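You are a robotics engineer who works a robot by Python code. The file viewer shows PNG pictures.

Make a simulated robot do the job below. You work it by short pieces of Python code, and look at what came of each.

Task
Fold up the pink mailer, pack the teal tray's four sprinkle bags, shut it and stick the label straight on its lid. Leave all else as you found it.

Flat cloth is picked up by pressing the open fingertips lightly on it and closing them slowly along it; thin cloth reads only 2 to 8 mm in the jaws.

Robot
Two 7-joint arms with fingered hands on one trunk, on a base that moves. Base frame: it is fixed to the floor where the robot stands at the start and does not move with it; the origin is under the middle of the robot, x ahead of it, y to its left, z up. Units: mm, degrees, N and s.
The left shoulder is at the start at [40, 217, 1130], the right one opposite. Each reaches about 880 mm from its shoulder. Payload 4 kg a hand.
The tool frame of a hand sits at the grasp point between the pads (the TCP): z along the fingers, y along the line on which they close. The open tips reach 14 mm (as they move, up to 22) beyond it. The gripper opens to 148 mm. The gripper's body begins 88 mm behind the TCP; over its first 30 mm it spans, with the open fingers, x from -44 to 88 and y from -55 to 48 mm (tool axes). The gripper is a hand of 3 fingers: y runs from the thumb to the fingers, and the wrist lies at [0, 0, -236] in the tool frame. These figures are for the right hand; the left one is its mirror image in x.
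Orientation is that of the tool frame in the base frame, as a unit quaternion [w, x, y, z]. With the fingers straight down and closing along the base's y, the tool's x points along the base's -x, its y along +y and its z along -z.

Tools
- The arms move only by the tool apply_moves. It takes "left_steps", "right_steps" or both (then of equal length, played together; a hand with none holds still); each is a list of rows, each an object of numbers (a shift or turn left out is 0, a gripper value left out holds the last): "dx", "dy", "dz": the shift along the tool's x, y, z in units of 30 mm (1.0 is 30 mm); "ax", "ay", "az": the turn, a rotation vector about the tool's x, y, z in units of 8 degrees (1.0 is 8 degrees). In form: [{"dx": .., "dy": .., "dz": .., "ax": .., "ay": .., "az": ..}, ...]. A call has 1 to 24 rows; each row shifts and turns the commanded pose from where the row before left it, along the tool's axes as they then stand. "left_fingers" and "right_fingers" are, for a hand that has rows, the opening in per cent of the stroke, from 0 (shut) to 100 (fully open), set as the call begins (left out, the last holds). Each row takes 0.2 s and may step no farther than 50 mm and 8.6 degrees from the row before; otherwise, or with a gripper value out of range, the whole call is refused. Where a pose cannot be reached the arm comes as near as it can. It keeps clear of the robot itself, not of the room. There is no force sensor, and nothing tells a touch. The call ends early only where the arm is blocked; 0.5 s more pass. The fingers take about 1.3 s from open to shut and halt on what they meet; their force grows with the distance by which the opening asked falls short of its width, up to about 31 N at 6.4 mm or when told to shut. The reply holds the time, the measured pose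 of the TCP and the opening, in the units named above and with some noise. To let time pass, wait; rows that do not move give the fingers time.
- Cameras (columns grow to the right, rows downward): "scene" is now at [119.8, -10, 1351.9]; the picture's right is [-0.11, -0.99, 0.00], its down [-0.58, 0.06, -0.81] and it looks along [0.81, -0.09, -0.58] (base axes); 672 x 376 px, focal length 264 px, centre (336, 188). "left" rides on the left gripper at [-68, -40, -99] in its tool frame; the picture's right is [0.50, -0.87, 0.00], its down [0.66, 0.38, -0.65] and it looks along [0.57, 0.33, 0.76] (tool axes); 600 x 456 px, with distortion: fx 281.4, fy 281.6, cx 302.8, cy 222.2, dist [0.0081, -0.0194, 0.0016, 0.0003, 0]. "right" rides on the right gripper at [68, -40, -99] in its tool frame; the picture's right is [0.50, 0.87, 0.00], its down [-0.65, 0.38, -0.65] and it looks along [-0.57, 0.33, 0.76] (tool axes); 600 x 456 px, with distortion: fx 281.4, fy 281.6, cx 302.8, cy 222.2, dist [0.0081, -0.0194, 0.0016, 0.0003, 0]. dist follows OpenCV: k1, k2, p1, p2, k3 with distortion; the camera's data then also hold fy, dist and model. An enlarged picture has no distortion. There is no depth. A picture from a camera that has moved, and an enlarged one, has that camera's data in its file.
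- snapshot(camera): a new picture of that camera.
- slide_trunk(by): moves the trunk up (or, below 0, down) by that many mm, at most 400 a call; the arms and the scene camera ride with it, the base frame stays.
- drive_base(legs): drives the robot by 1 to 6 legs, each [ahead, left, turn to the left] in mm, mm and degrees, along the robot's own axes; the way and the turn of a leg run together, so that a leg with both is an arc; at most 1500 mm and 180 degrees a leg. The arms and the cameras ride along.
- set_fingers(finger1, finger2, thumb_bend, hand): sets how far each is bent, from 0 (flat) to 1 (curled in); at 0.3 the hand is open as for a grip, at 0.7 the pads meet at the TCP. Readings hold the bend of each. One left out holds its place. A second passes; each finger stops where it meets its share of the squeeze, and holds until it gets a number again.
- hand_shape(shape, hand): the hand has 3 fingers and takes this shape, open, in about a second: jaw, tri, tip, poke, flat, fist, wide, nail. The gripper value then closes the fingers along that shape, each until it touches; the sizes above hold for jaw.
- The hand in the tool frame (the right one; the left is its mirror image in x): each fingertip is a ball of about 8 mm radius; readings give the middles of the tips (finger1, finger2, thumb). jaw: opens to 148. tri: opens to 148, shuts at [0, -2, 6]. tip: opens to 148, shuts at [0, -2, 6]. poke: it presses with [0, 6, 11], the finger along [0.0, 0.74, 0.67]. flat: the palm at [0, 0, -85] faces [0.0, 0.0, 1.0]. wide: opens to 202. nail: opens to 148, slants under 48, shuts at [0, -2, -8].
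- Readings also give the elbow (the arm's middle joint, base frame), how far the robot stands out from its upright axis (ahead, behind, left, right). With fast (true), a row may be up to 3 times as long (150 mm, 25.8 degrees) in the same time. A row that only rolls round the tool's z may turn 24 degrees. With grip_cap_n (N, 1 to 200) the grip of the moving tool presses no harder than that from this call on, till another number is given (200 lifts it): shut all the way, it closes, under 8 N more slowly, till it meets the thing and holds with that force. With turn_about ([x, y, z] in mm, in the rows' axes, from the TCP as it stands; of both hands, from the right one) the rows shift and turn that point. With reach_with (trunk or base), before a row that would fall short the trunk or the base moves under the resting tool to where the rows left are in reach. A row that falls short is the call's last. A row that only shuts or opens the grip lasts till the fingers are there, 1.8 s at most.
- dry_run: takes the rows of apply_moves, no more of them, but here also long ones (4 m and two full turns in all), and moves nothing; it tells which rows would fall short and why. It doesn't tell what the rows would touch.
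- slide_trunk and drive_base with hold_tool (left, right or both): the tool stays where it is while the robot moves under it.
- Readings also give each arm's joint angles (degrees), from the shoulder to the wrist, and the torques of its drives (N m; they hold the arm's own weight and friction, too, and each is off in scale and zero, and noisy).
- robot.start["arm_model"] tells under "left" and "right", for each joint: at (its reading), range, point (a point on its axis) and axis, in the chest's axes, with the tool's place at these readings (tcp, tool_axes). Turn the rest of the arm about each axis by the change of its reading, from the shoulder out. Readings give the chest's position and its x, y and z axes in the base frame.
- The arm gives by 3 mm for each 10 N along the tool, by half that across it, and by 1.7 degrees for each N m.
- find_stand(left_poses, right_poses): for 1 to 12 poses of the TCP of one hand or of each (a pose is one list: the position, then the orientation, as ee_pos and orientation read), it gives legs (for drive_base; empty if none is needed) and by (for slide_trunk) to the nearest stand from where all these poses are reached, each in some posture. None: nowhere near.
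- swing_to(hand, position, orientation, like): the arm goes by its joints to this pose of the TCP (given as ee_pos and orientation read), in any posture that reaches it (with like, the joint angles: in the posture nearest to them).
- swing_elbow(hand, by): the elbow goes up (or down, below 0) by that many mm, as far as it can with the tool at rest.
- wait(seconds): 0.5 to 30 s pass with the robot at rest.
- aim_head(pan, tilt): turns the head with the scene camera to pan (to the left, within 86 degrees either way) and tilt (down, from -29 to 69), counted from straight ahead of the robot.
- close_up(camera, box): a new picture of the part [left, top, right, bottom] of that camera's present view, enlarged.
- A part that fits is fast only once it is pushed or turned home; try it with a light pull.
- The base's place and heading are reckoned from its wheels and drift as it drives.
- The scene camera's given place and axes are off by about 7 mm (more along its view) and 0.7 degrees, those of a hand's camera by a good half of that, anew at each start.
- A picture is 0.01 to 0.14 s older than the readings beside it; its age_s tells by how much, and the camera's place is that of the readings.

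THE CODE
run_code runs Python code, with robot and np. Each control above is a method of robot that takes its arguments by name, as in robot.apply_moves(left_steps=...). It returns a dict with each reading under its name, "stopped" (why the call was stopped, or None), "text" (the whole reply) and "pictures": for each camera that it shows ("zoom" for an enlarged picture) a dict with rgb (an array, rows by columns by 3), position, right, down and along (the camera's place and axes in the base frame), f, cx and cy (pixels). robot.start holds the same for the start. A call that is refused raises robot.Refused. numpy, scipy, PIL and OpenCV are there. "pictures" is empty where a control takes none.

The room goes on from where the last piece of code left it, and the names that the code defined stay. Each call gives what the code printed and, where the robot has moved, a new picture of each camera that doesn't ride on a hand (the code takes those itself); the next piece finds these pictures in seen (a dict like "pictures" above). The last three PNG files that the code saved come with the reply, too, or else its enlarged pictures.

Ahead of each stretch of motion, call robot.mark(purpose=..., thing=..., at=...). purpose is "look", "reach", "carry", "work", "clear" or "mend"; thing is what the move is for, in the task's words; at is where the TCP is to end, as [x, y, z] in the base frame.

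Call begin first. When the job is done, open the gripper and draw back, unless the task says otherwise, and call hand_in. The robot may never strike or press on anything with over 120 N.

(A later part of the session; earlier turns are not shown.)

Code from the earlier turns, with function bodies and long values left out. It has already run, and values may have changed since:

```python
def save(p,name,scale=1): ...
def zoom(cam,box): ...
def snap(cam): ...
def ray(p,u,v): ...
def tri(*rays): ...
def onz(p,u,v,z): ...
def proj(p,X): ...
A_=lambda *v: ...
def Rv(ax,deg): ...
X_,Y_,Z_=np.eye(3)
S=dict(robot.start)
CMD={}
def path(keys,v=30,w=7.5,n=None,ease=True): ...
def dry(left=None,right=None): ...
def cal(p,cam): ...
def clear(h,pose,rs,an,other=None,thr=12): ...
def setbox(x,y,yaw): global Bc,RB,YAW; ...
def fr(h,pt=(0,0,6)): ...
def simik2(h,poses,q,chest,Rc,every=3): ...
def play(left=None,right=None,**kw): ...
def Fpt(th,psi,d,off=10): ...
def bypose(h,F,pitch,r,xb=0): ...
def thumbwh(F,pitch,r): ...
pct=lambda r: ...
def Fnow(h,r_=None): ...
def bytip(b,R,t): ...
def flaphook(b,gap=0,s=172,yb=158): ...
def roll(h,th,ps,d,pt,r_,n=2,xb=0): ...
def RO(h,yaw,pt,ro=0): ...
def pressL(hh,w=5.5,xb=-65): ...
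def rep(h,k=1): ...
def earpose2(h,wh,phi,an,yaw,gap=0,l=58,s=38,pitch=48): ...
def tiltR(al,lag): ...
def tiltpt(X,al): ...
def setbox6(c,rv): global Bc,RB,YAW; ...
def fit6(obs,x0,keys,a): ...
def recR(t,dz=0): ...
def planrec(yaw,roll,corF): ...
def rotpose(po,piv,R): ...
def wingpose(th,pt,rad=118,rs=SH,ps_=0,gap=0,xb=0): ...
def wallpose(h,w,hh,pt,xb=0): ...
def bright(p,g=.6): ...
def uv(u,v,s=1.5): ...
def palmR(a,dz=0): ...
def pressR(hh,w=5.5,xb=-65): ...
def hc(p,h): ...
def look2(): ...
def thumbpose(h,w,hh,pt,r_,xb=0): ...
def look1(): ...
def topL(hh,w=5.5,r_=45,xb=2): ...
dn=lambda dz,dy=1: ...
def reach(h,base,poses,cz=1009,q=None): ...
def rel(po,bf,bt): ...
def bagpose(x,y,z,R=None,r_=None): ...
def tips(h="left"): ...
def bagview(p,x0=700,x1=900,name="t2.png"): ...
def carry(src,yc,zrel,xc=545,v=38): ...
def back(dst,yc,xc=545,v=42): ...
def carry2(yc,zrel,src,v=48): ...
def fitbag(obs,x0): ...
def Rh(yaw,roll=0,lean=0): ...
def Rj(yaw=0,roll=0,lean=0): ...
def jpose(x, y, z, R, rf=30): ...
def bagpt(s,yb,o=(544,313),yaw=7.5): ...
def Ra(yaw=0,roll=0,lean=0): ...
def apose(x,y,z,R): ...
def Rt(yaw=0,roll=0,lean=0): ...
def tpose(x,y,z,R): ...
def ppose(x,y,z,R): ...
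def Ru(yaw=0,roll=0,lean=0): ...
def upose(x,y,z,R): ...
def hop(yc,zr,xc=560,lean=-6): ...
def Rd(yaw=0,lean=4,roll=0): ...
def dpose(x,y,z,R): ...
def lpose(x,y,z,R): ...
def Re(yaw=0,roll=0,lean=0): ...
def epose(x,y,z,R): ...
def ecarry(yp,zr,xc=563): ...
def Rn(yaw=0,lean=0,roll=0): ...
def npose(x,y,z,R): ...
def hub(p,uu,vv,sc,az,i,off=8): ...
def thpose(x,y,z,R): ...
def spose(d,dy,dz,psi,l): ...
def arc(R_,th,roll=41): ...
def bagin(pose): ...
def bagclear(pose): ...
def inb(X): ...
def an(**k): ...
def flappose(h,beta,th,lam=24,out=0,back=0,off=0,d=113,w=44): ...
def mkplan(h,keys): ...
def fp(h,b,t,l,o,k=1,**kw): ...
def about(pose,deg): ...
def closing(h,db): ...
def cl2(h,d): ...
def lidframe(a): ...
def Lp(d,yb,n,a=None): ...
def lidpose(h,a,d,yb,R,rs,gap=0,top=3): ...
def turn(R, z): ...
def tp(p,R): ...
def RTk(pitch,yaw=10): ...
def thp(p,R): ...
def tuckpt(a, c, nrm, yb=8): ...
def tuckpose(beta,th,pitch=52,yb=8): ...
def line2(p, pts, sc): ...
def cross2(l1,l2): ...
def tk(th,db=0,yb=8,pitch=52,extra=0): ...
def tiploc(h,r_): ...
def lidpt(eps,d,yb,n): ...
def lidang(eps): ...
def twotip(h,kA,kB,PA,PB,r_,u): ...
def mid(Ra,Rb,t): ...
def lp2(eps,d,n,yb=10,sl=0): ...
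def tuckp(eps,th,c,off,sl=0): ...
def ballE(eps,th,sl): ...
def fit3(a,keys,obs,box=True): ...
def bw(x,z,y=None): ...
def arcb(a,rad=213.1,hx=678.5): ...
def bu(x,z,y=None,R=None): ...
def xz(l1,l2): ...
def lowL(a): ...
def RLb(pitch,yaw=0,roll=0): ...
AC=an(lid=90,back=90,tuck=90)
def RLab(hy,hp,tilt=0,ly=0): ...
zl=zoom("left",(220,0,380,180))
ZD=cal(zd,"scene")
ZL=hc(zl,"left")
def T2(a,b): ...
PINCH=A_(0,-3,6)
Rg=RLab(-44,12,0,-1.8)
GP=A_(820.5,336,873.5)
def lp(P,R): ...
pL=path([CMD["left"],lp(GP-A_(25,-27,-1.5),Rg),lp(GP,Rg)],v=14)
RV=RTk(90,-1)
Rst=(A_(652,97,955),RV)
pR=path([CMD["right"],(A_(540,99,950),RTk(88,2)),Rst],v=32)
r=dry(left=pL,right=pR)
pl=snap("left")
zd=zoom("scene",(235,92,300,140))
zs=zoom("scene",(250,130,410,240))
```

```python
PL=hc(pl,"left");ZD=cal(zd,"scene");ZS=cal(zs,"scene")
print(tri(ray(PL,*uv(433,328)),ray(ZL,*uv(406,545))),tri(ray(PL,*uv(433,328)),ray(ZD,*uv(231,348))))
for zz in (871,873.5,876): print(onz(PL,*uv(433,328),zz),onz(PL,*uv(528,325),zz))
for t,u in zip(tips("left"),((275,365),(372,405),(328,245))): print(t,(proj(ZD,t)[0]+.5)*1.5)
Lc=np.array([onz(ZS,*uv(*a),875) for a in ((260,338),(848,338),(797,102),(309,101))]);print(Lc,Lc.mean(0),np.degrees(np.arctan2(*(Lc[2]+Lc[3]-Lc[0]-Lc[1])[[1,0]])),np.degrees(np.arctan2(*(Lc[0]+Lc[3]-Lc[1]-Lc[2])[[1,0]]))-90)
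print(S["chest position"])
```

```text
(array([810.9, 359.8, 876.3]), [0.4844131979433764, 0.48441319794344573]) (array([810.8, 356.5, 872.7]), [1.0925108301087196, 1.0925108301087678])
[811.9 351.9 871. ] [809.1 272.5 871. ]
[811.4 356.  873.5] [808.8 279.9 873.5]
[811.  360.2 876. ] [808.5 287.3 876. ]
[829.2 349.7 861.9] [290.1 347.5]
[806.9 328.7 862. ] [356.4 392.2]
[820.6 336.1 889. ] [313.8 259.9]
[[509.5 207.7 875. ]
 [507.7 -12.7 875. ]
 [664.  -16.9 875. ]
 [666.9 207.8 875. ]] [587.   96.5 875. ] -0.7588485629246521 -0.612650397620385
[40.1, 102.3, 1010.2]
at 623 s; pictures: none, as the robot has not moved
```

```python
GP2=GP+A_(2,-1,0)
play(left=path([CMD["left"],lp(GP2,Rg)],n=2)+[lp(GP2,Rg)]*2,lf=0,grip_cap_n=18);print(fr("left"),tips("left"),S["left_fingertips"])
pl=snap("left");zd=zoom("scene",(235,92,300,140))
save(pl,"l.png",1.5);save(zd,"r.png",1.5)
```

```text
left at [815.6 337.4 872.5] err [-2.4 -2.3  0.7] rot err 0.7 open 0.1 q [ 68.  36. -51.  50. -67.  50. -82.]
right at [655.1  97.9 954.3] err [ 3.1  0.9 -0.7] rot err 0.3 open 49.7 q [ 113.  -10. -118.   26.  -93.  120.   -4.]
[ 0.1  0.5 -4.1] [[823.2 337.6 869.3]
 [815.6 330.7 868.7]
 [821.1 332.1 879.5]] [[-5.6, 2.1, 5.7], [4.7, 2.7, 5.5], [-0.3, -8.4, 6.1]]
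at 624 s; pictures: scene, l.png, r.png
```

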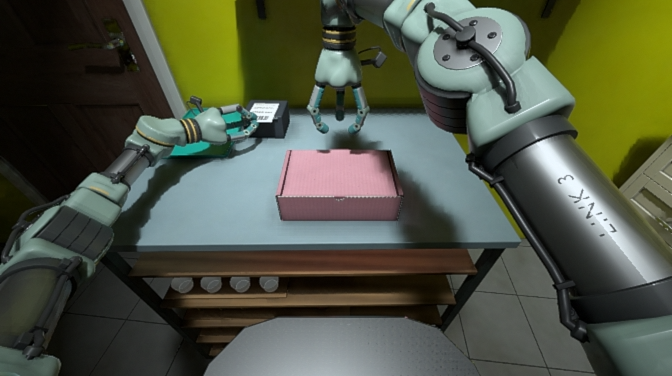

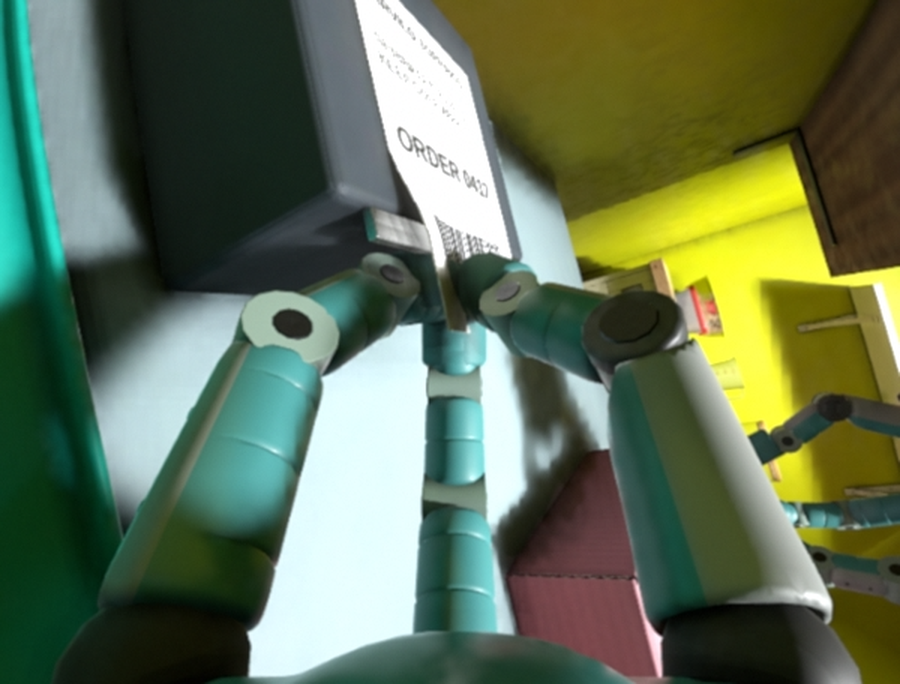

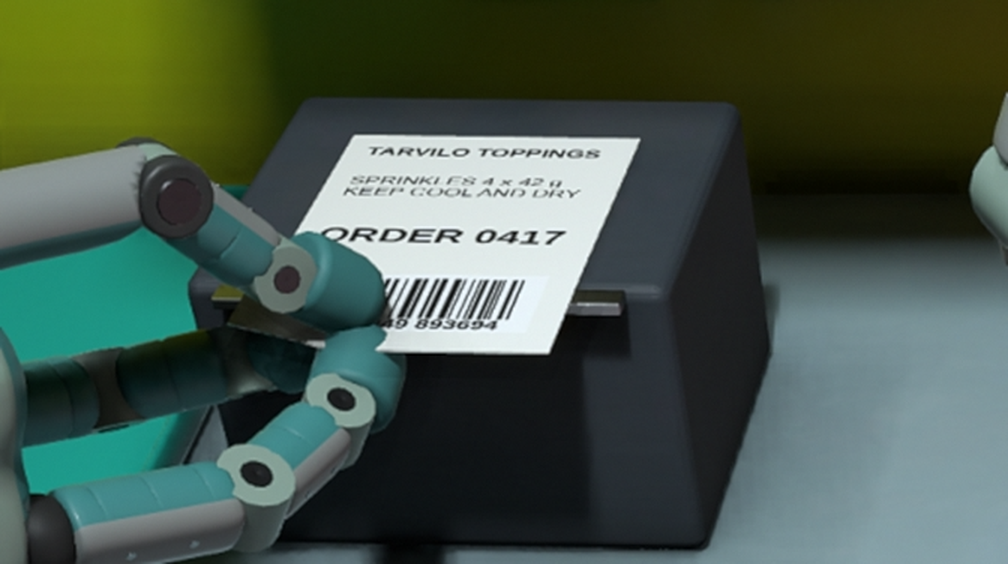

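```python
z=zoom("left",(240,120,380,260));save(bright(z,.75),"l.png",1.6)
z2=zoom("scene",(245,108,275,132));save(bright(z2,.75),"z.png",1.4)
```

```text
at 624 s; pictures: l.png, z.png
```

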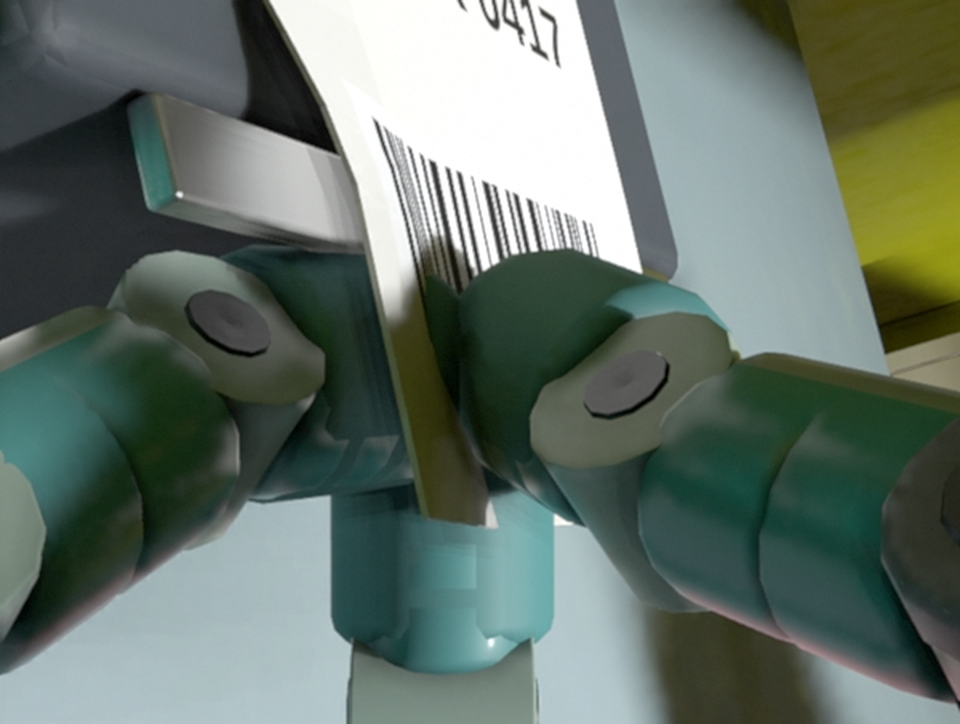

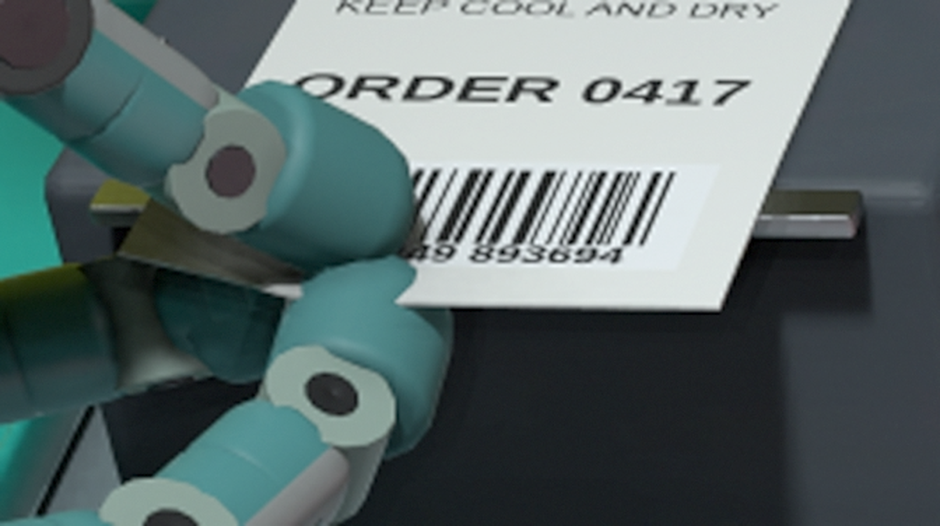

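```python
pL=path([CMD["left"],lp(GP2+A_(-1,0,8),Rg),lp(GP2+A_(-4,0,22),Rg)],v=6)
robot.mark(purpose="work",thing="label (peel it off the dispenser)",at=[float(v) for v in pL[-1][0]])
play(left=pL,grip_cap_n=18);print(fr("left"),tips("left"),S["left_fingertips"])
pl=snap("left");zd=zoom("scene",(235,88,300,136))
save(pl,"l.png",1.5);save(zd,"r.png",1.5)
```

```text
left at [811.4 340.1 893.3] err [-2.6  0.4 -0.5] rot err 0.5 open 0.1 q [ 69.  38. -53.  53. -68.  50. -77.]
right at [655.4  98.2 954.3] err [ 3.4  1.2 -0.7] rot err 0.3 open 49.7 q [ 113.  -10. -118.   26.  -93.  120.   -4.]
[ 1.3  0.2 -0.4] [[819.  340.3 890.1]
 [811.4 333.4 889.5]
 [816.3 335.  899.1]] [[-5.6, 2.1, 5.7], [4.7, 2.7, 5.5], [0.0, -7.1, 5.8]]
at 626 s; pictures: scene, l.png, r.png
```

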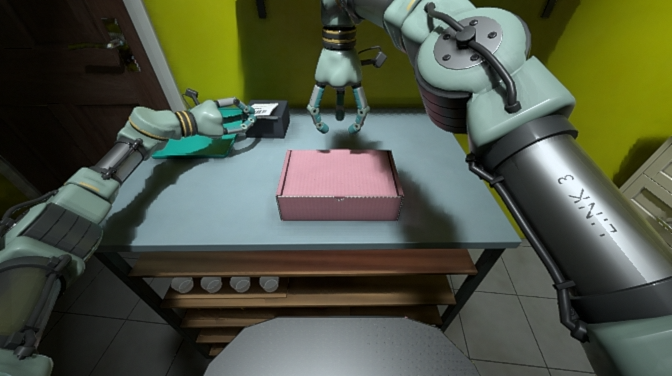

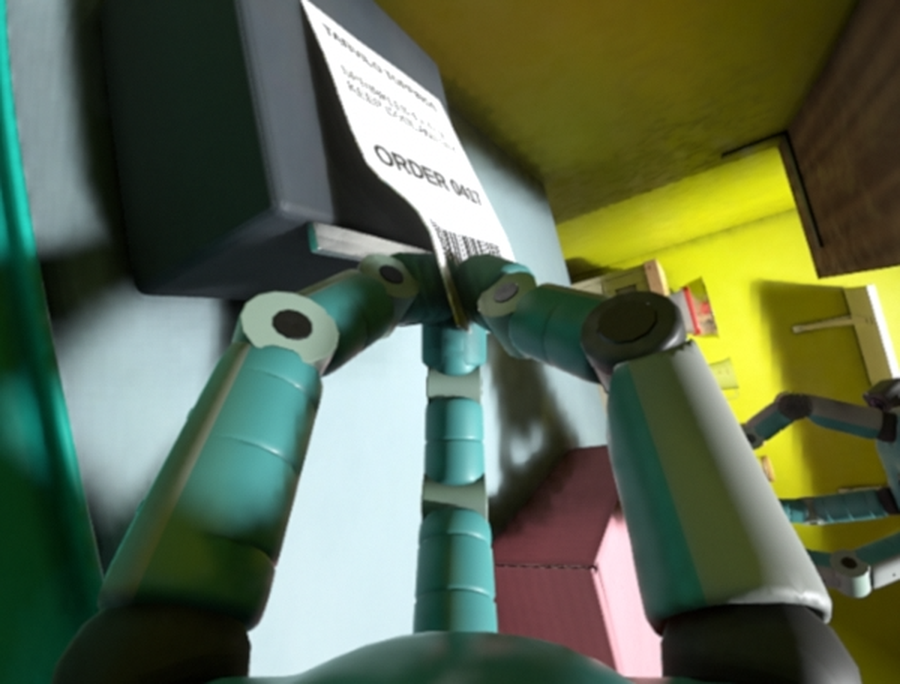

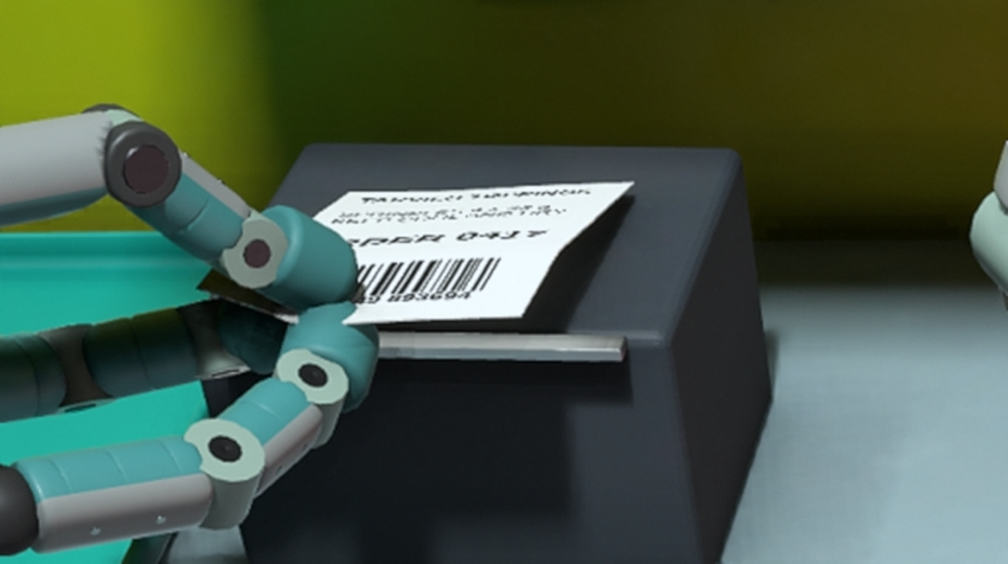

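```python
pL=path([CMD["left"],lp(A_(780,322,925),Rg),lp(A_(690,275,945),Rg)],v=22)
robot.mark(purpose="carry",thing="label",at=[548.,112.,900.])
play(left=pL,grip_cap_n=18);print(fr("left"),tips("left"),S["left_fingertips"])
pl=snap("left");zd=zoom("scene",(215,75,315,150));pr=snap("right")
save(pl,"l.png",1.5);save(zd,"z.png",1.5);save(pr,"r.png",1.5)
```

```text
left at [684.3 278.6 940.8] err [-1.2 -1.1 -2.5] rot err 0.5 open 0.1 q [ 75.  57. -72. 101. -91.  22. -17.]
right at [655.1  98.3 954.2] err [ 3.1  1.3 -0.8] rot err 0.3 open 49.7 q [ 113.  -10. -118.   25.  -93.  121.   -5.]
[ 2.6 -0.4 -0.4] [[691.9 278.8 937.6]
 [684.3 271.9 937. ]
 [689.2 273.5 946.6]] [[-5.6, 2.1, 5.7], [4.7, 2.7, 5.5], [0.0, -7.1, 5.8]]
at 628 s; pictures: scene, l.png, z.png, r.png
```

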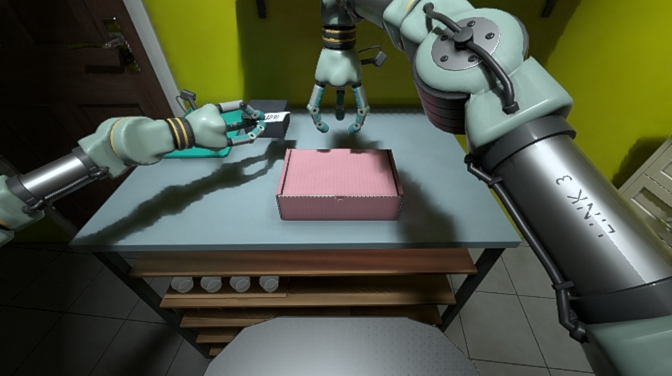

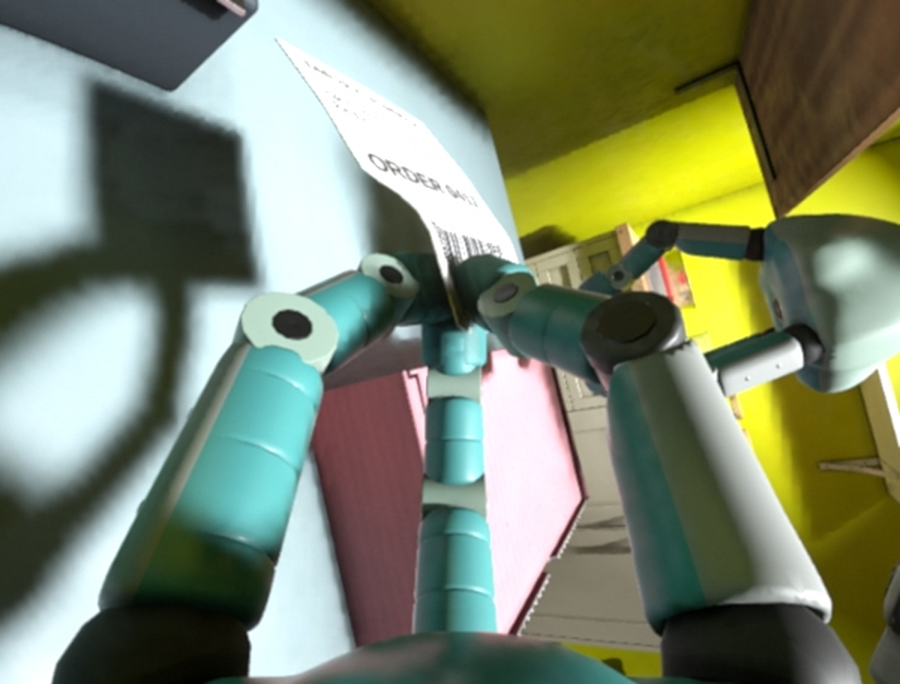

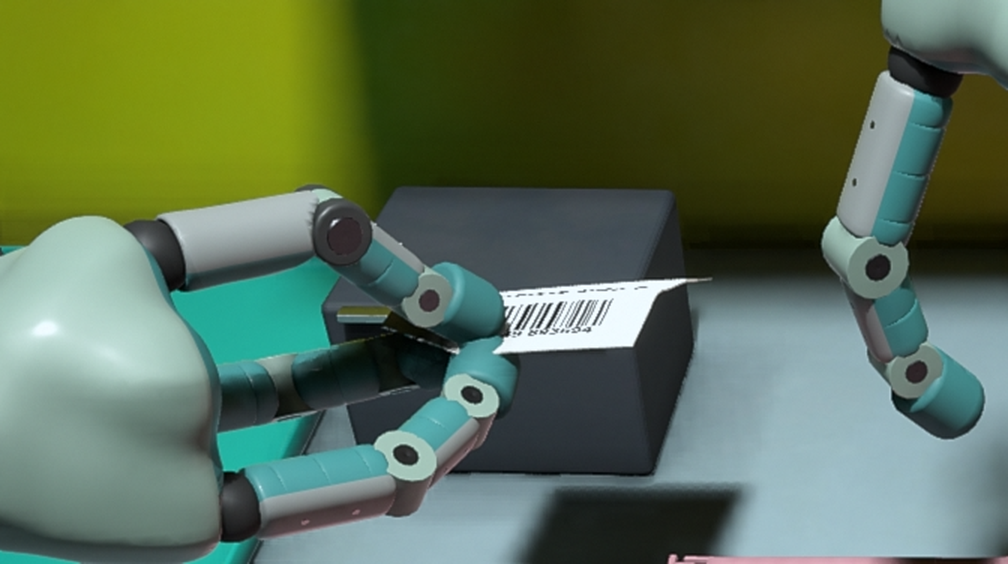

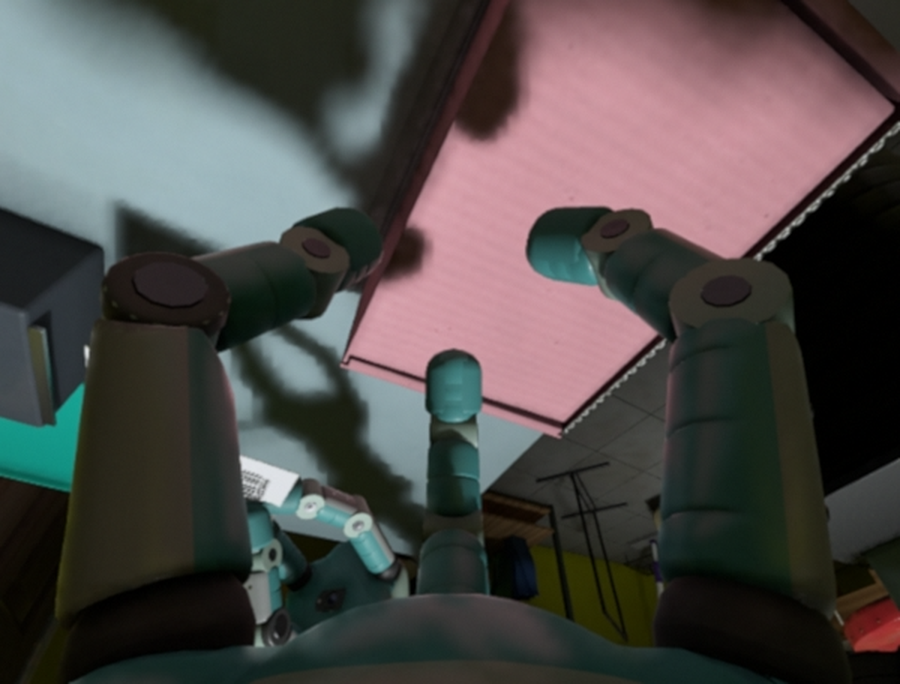

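```python
PL=hc(pl,"left");ZD=cal(zd,"scene")
zl=zoom("left",(160,10,380,230));save(zl,"l.png",1.8);ZL=hc(zl,"left")
FRr=tri(ray(ZD,*uv(712,280)),ray(PL,*uv(425,123)));NL=tri(ray(ZD,*uv(381,324)),ray(PL,*uv(467,329)));print("far right",FRr,"near left",NL)
oo,dd=ray(PL,*uv(276,39))
for t in range(150,215,8): X=oo+t*dd;print(t,X,np.linalg.norm(X-FRr[0]).round(1),np.linalg.norm(X-NL[0]).round(1),(proj(ZD,X)[0]+.5)*1.5)
oo,dd=ray(ZD,*uv(633,346))
for zz in (930,934,938,942): X=onz(ZD,*uv(633,346),zz);print(X,np.linalg.norm(X-NL[0]).round(1),np.linalg.norm(X-FRr[0]).round(1))
```

```text
far right (array([782.4, 214.8, 915. ]), [3.1669288300846437, 3.166928830084786]) near left (array([677.8, 294.9, 951.6]), [1.9160806440752227, 1.9160806440748432])
150 [769.6 305.5 923.1] 91.9 96.8 [435.6 266.5]
158 [774.9 301.  919. ] 86.7 102.6 [454.6 270.8]
166 [780.1 296.6 914.9] 81.8 108.7 [473.2 275.1]
174 [785.3 292.1 910.7] 77.5 115.1 [491.5 279.3]
182 [790.5 287.7 906.6] 73.8 121.6 [509.4 283.4]
190 [795.7 283.2 902.5] 70.8 128.3 [526.9 287.5]
198 [800.9 278.8 898.3] 68.7 135.2 [544.2 291.4]
206 [806.1 274.4 894.2] 67.4 142.1 [561.1 295.3]
214 [811.3 269.9 890.1] 67.0 149.2 [577.7 299.2]
[700.7 228.3 930. ] 73.7 84.1
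[693.2 226.6 934. ] 72.2 92.0
[685.6 225.  938. ] 71.7 100.0
[678.1 223.3 942. ] 72.2 108.1
at 628 s; pictures: l.png
```

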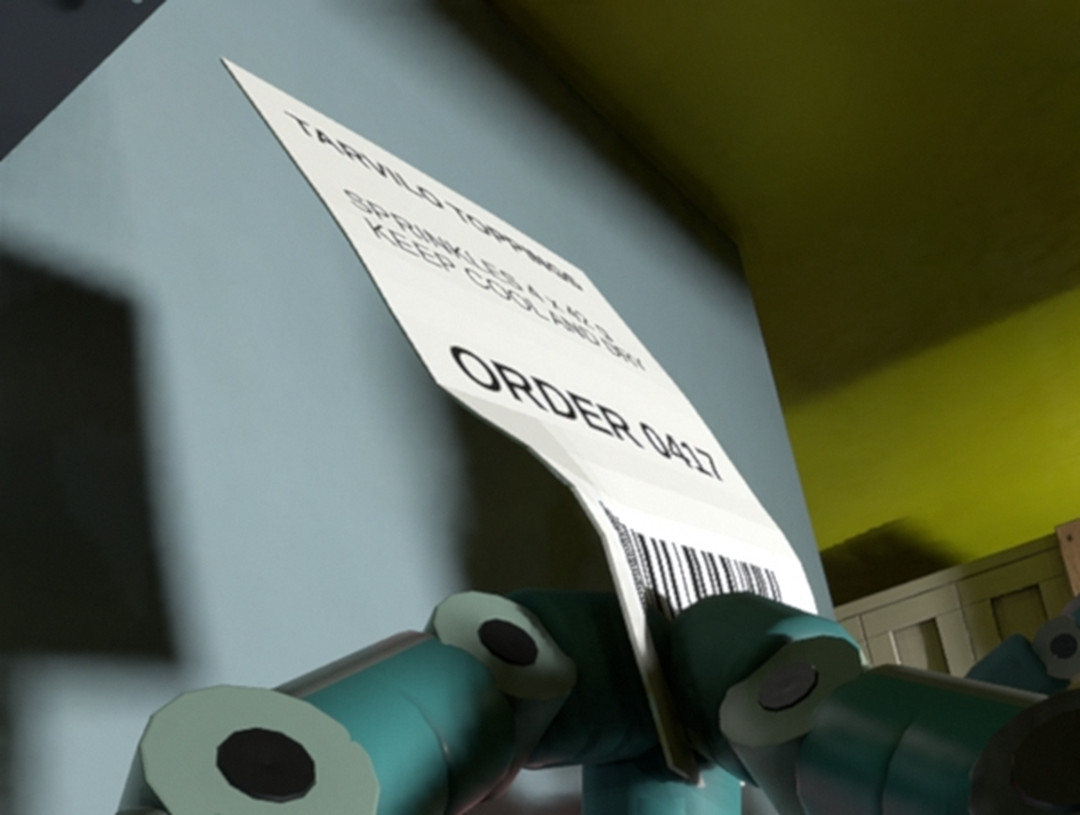

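```python
setbox(587.5,96.5,-0.7);CH=np.array(S["chest position"]);RC=np.array(S["chest axes"]).T
Rp=RLab(-44,12,0,-1.0)
hov=lp(A_(551,115,918),Rp)
pL=path([CMD["left"],lp(A_(605,225,935),mid(Rg,Rp,.5)),lp(A_(558,150,924),Rp),hov],v=24)
for i,p in enumerate(pL+[lp(A_(549,115,902),Rp)]): print(i,p[0].round(0),clear("left",p,(8,)*3,AC,other=("right",CMD["right"],(33,)*3),thr=25))
q=simik2("left",pL+[lp(A_(549,115,902),Rp)],S["left_joint angles"],CH,RC,every=2)
r=dry(left=pL+[lp(A_(549,115,902),Rp),lp(A_(515,125,897),Rp),lp(A_(480,165,905),Rp)])
```

```text
0 [674. 276. 942.] 
1 [652. 266. 940.] 
2 [633. 255. 938.] 
3 [615. 242. 936.] 
4 [599. 228. 933.] 
5 [585. 212. 931.] 
6 [571. 193. 928.] 
7 [560. 173. 925.] oL:25(f1K)
8 [553. 152. 922.] front:23(f2K) lid:22(f1K) dL:23(f1K) oL:22(f1K) iL:21(f1K)
9 [548. 131. 918.] front:21(f2K) lid:18(f1K) tuck:24(f2m)
10 [546. 120. 916.] front:20(f2K) lid:16(f1K) tuck:22(f2m)
11 [544. 120. 900.] front:5(f2m) lid:0(f1K) tuck:6(f2m) feL:20(palm) dL:17(f1p) oL:18(palm) iL:15(f1p)
0 [674. 276. 942.] [ 76.  58. -74. 103. -96.  21. -11.] e 0 0 elbow [294. 612. 965.] wrist [513. 441. 991.]
2 [633. 255. 938.] [  73.   60.  -71.  114. -122.   23.   14.] e 0 0 elbow [279. 620. 957.] wrist [471. 420. 987.]
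4 [599. 228. 933.] [  66.   59.  -64.  123. -140.   32.   26.] e 0 0 elbow [278. 617. 933.] wrist [437. 393. 982.]
6 [571. 193. 928.] [  60.   54.  -58.  130. -153.   43.   31.] e 0 0 elbow [290. 599. 904.] wrist [409. 357. 977.]
8 [553. 152. 922.] [  55.   46.  -53.  134. -163.   57.   28.] e 0 0 elbow [311. 562. 866.] wrist [390. 315. 971.]
10 [546. 120. 916.] [  41.   29.  -35.  135. -164.   75.    4.] e 7 2 elbow [312. 477. 777.] wrist [384. 284. 965.]
11 [544. 120. 900.] [  37.   26.  -32.  135. -164.   75.   -0.] e 9 3 elbow [297. 466. 756.] wrist [382. 284. 949.]
left hand would fall short: row 14 (row 14: joint 4 at its end (1 is at the shoulder); short by 44.0 mm and 0.0 degrees; the last pose is in reach with the trunk moved by 100.0 mm; with reach_with the robot looks for a place from which the rows are in reach)
left fingertips at the last pose, as now bent (base frame): [[480.0, 171.0, 899.0], [473.0, 163.0, 898.0], [478.0, 165.0, 908.0]]
at 628 s; pictures: scene
```

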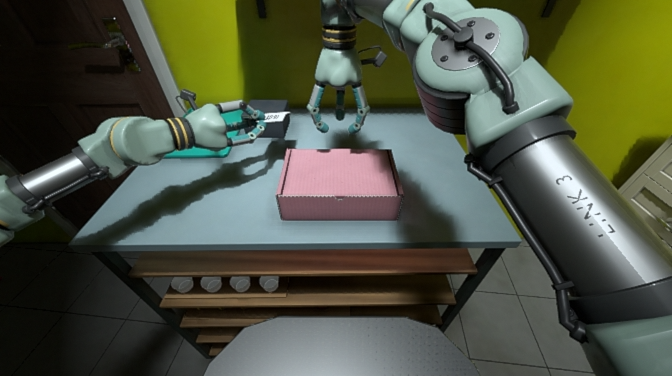

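```python
robot.mark(purpose="carry",thing="label",at=[float(v) for v in hov[0]])
play(left=pL,grip_cap_n=18);print(fr("left"),tips("left"),S["left_elbow"],S["chest position"])
pl=snap("left");zs=zoom("scene",(270,130,410,225));pr=snap("right")
save(pl,"l.png",1.5);save(zs,"z.png",1.5);save(pr,"r.png",1.5)
```

```text
left at [544.1 120.  915.8] err [-2.3  0.4 -0.5] rot err 0.4 open 0.1 q [ 100.   44. -112.  136.   10.  -54.  -66.]
right at [655.   98.2 954.3] err [ 3.   1.2 -0.7] rot err 0.3 open 49.7 q [ 114.  -11. -120.   24.  -92.  122.   -6.]
[ 0.6  0.6 -0.3] [[551.7 120.3 912.6]
 [544.2 113.2 912.1]
 [549.1 115.  921.6]] [357.6, 548.8, 1041.2] [38.2, 101.5, 1007.0]
at 634 s; pictures: scene, l.png, z.png, r.png
```

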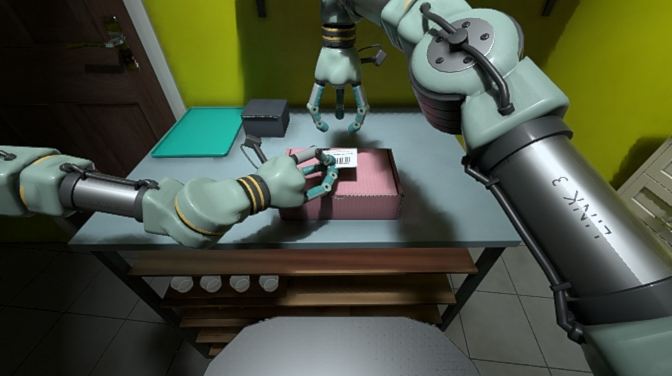

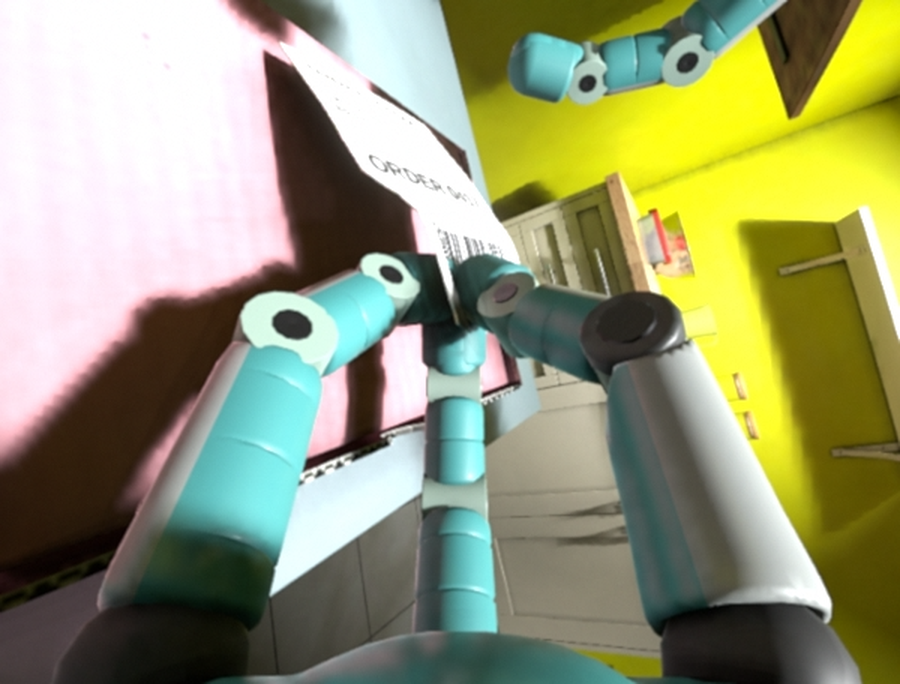

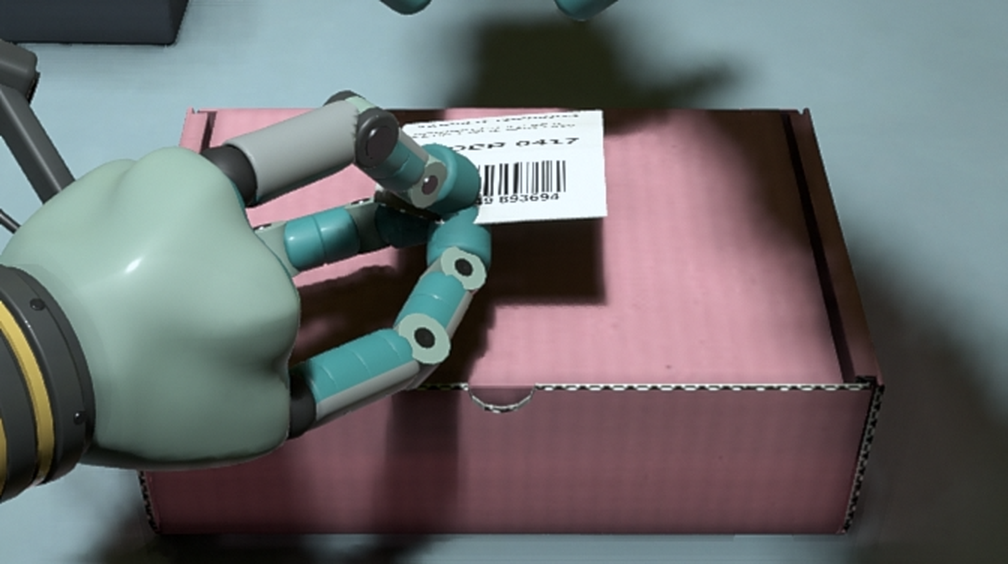

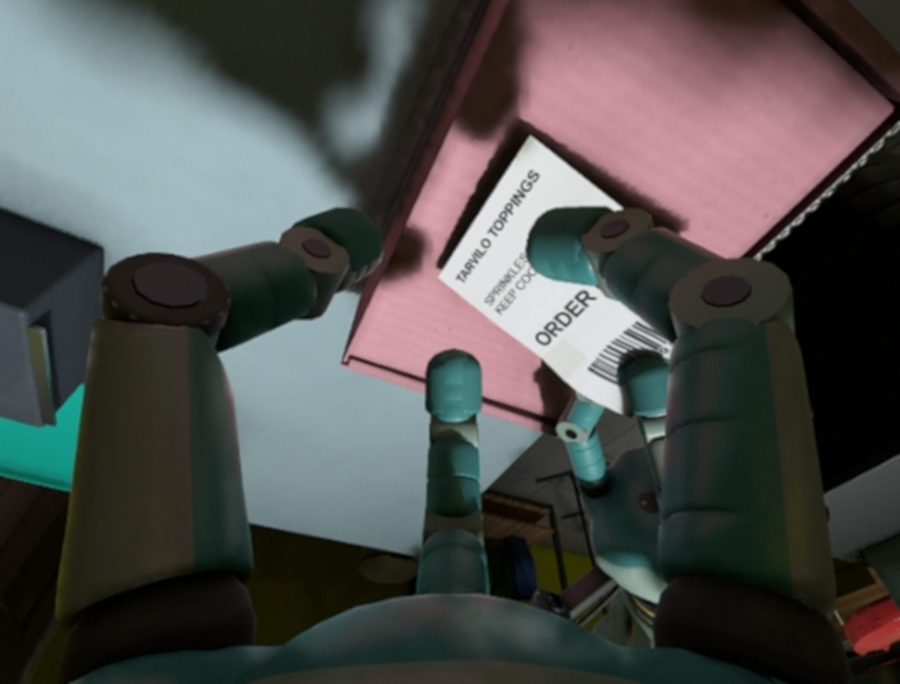

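```python
PL=hc(pl,"left");ZS=cal(zs,"scene");PR=hc(pr,"right")
FRr=tri(ray(ZS,*uv(602,110)),ray(PR,*uv(532,135)));FLl=tri(ray(ZS,*uv(404,125)),ray(PR,*uv(438,277)));FL2=tri(ray(PL,*uv(281,43)),ray(PR,*uv(438,277)))
print(FRr,FLl,FL2)
lidR=np.array([onz(PR,*uv(*a),875) for a in ((350,356),(563,425),(892,106),(493,0))]);print("lid by right cam",lidR)
print("left edge yaw",np.degrees(np.arctan2(*(lidR[0]-lidR[1])[[1,0]])),"front edge yaw",np.degrees(np.arctan2(*(lidR[1]-lidR[2])[[1,0]]))-90,"back",np.degrees(np.arctan2(*(lidR[0]-lidR[3])[[1,0]]))-90)
print("label far edge yaw",np.degrees(np.arctan2(*(FLl[0]-FRr[0])[[1,0]]))-90)
for zz in (915,920): print("near right",onz(ZS,*uv(607,217),zz))
print("near left",tri(ray(ZS,*uv(376,192)),ray(PL,*uv(462,327))))
print("shadow",onz(ZS,*uv(607,303),875),onz(ZS,*uv(490,303),875),onz(PR,*uv(522,117),875),onz(PR,*uv(438,258),875),onz(PR,*uv(688,228),875))
```

```text
(array([641.6,  57.7, 890.5]), [0.34152974164615163, 0.341529741646136]) (array([644.8, 132.6, 881.9]), [0.2459739801458335, 0.24597398014586536]) (array([646.3, 131.1, 885.2]), [1.1029997741038318, 1.1029997741038433])
lid by right cam [[666.1 207.4 875. ]
 [518.9 206.3 875. ]
 [520.5 -10.7 875. ]
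 [671.6  31.  875. ]]
left edge yaw 0.42813429162233285 front edge yaw 0.4225995622771279 back 1.7770948179058195
label far edge yaw -2.396885149807929
near right [543.5  63.2 915. ]
near right [537.   63.9 920. ]
near left (array([540.2, 136.8, 928.2]), [0.19848294055422075, 0.19848294055411864])
shadow [547.5  60.9 875. ] [547.9 100.8 875. ] [644.3  57.  875. ] [647.5 126.8 875. ] [552.9  63.1 875. ]
at 634 s; pictures: none, as the robot has not moved
```

```python
Rq=Rv(Z_,2.2)@Rv(X_,4)@Rp
down=lp(A_(552,111.5,908),Rq)
pL=path([CMD["left"],lp(A_(552,112,915),Rq),down],n=5)
RV=RTk(90,1);pR=path([CMD["right"],(A_(650,96,918),RV)],n=5)
print(clear("left",down,(8,)*3,AC,other=("right",(A_(650,96,885),RV),(33,)*3),thr=15))
robot.mark(purpose="carry",thing="label (lay its far edge on the lid)",at=[float(v) for v in down[0]])
play(left=pL,right=pR,grip_cap_n=18);print(fr("left"),tips("left"),tips("right"))
pl=snap("left");zs=zoom("scene",(270,130,410,225));pr=snap("right")
save(pl,"l.png",1.5);save(zs,"z.png",1.5);save(pr,"r.png",1.5)
```

```text
front:11(f2m) lid:10(f1K) tuck:12(f2m)
left at [545.  115.6 905.4] err [-2.2 -0.4 -1.2] rot err 0.3 open 0.1 q [ 101.   41. -113.  137.   15.  -60.  -67.]
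right at [652.6  96.1 916.2] err [ 2.6  0.1 -1.8] rot err 0.4 open 49.7 q [ 112.   -6. -116.   36.  -92.  112.    1.]
[ 0.5  0.7 -0.3] [[552.6 116.4 902.2]
 [545.3 109.1 901.2]
 [550.2 110.4 910.8]] [[636.9  68.4 910.2]
 [636.1 123.7 909.9]
 [686.4  95.8 910.2]]
at 635 s; pictures: scene, l.png, z.png, r.png
```

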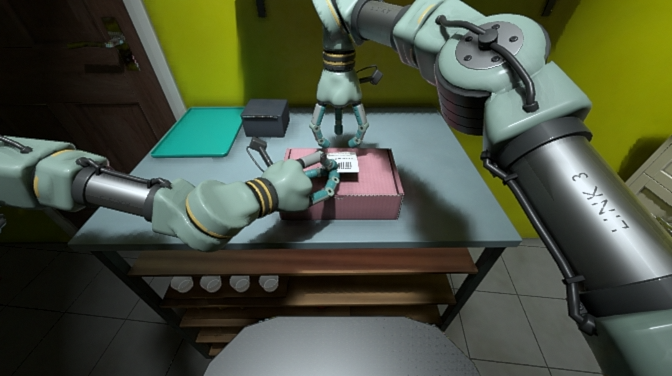

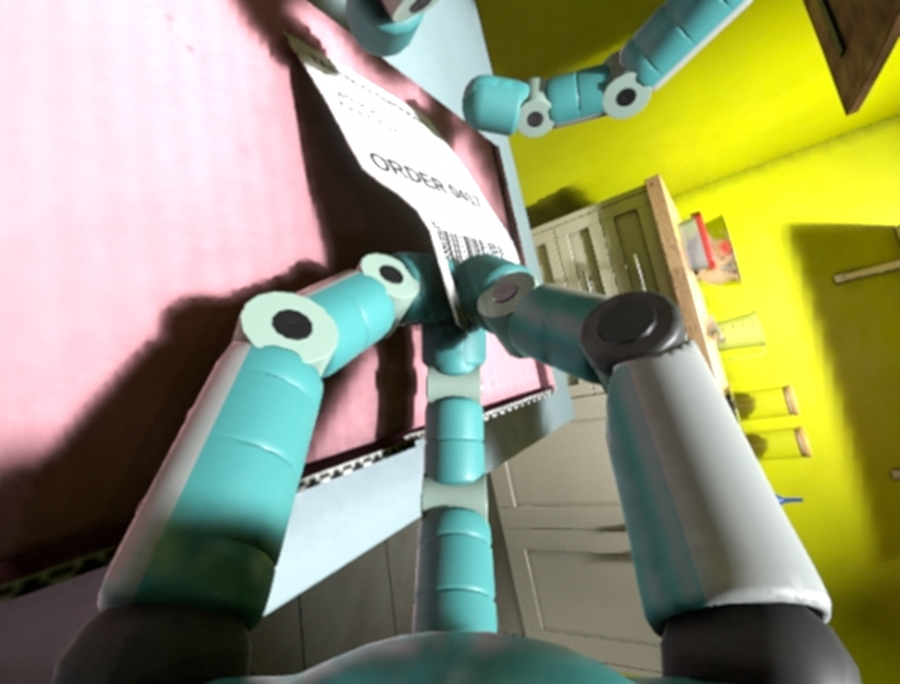

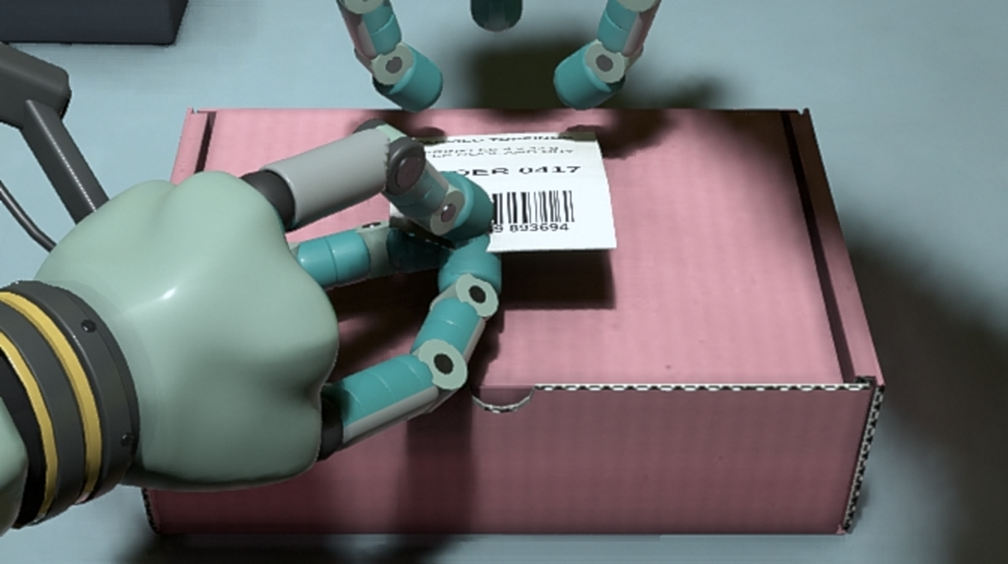

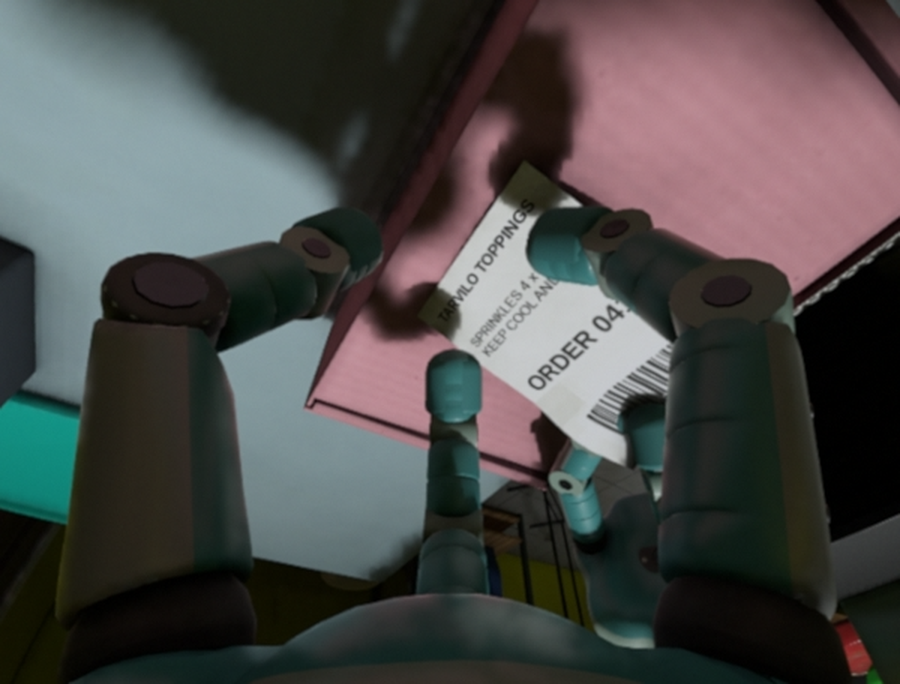

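```python
PL=hc(pl,"left");ZS=cal(zs,"scene");PR=hc(pr,"right")
a=onz(PR,*uv(524,161),875);b=onz(PR,*uv(418,316),875);c=onz(PR,*uv(541,0),875);d=onz(PR,*uv(314,400),875);e=onz(PR,*uv(546,478),875);f=onz(PR,*uv(795,305),875);g=onz(PR,*uv(898,214),875)
yaw=lambda v:np.degrees(np.arctan2(v[1],v[0]))
print(a,b,"label far",yaw(b-a)-90,"lid back",yaw(d-c)-90,"lid left",yaw(d-e),"lid front",yaw(f-g)-90,c,d)
print("tri FR",tri(ray(ZS,*uv(594,131)),ray(PR,*uv(524,161))))
fr_=onz(ZS,*uv(594,131),875.5);nr=onz(ZS,*uv(616,248),905);print(fr_,nr,yaw(fr_-nr))
z=zoom("scene",(322,142,366,180));save(z,"z.png",1.4)
```

```text
[645.2  60.4 875. ] [645.7 133.7 875. ] label far -0.3600488649575482 lid back -0.13604405502996997 lid left 0.15149547164425525 lid front 7.469379544937411 [665.7  25.2 875. ] [666.2 207.3 875. ]
tri FR (array([646.1,  59.6, 877.9]), [0.12091136029177801, 0.1209113602918666])
[649.5  59.2 875.5] [540.  60. 905.] -0.3989647520423276
at 635 s; pictures: z.png
```

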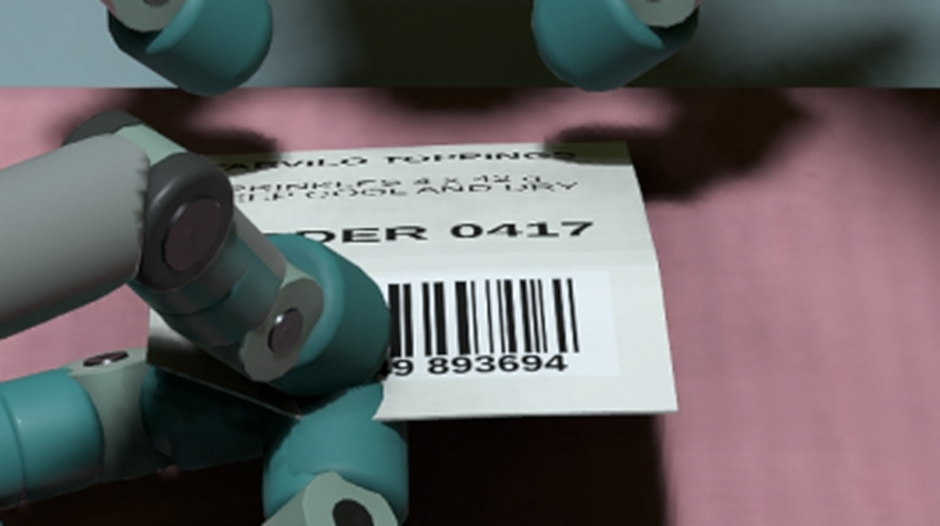

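```python
d2=lp(A_(550,111.5,903),Rq)
pL=path([CMD["left"],d2],n=3)
pR=path([CMD["right"],(A_(650,96.5,895),RV),(A_(650,96.5,885),RV)],n=6)
robot.mark(purpose="work",thing="label (press it onto the lid)",at=[650.,96.5,885.])
play(left=pL,right=pR,grip_cap_n=18);print(fr("left"),fr("right"),tips("left"),tips("right"))
pl=snap("left");zs=zoom("scene",(270,130,410,225));pr=snap("right")
save(pl,"l.png",1.5);save(zs,"z.png",1.5);save(pr,"r.png",1.5)
```

```text
left at [543.6 114.4 900.6] err [-1.6 -1.6 -1. ] rot err 0.3 open 0.1 q [ 100.   41. -113.  137.   14.  -61.  -66.]
right at [649.8  97.4 890. ] err [-0.2  0.9  5. ] rot err 0.4 open 50.7 q [ 110.   -5. -115.   41.  -92.  108.    6.]
[-0.9 -0.   1.1] [  3.7   1.7 -10.5] [[550.9 116.1 897.6]
 [543.9 107.9 896.4]
 [548.8 109.2 906. ]] [[633.9  69.7 885.4]
 [632.6 126.1 884.8]
 [683.6  97.  884. ]]
at 637 s; pictures: scene, l.png, z.png, r.png
```

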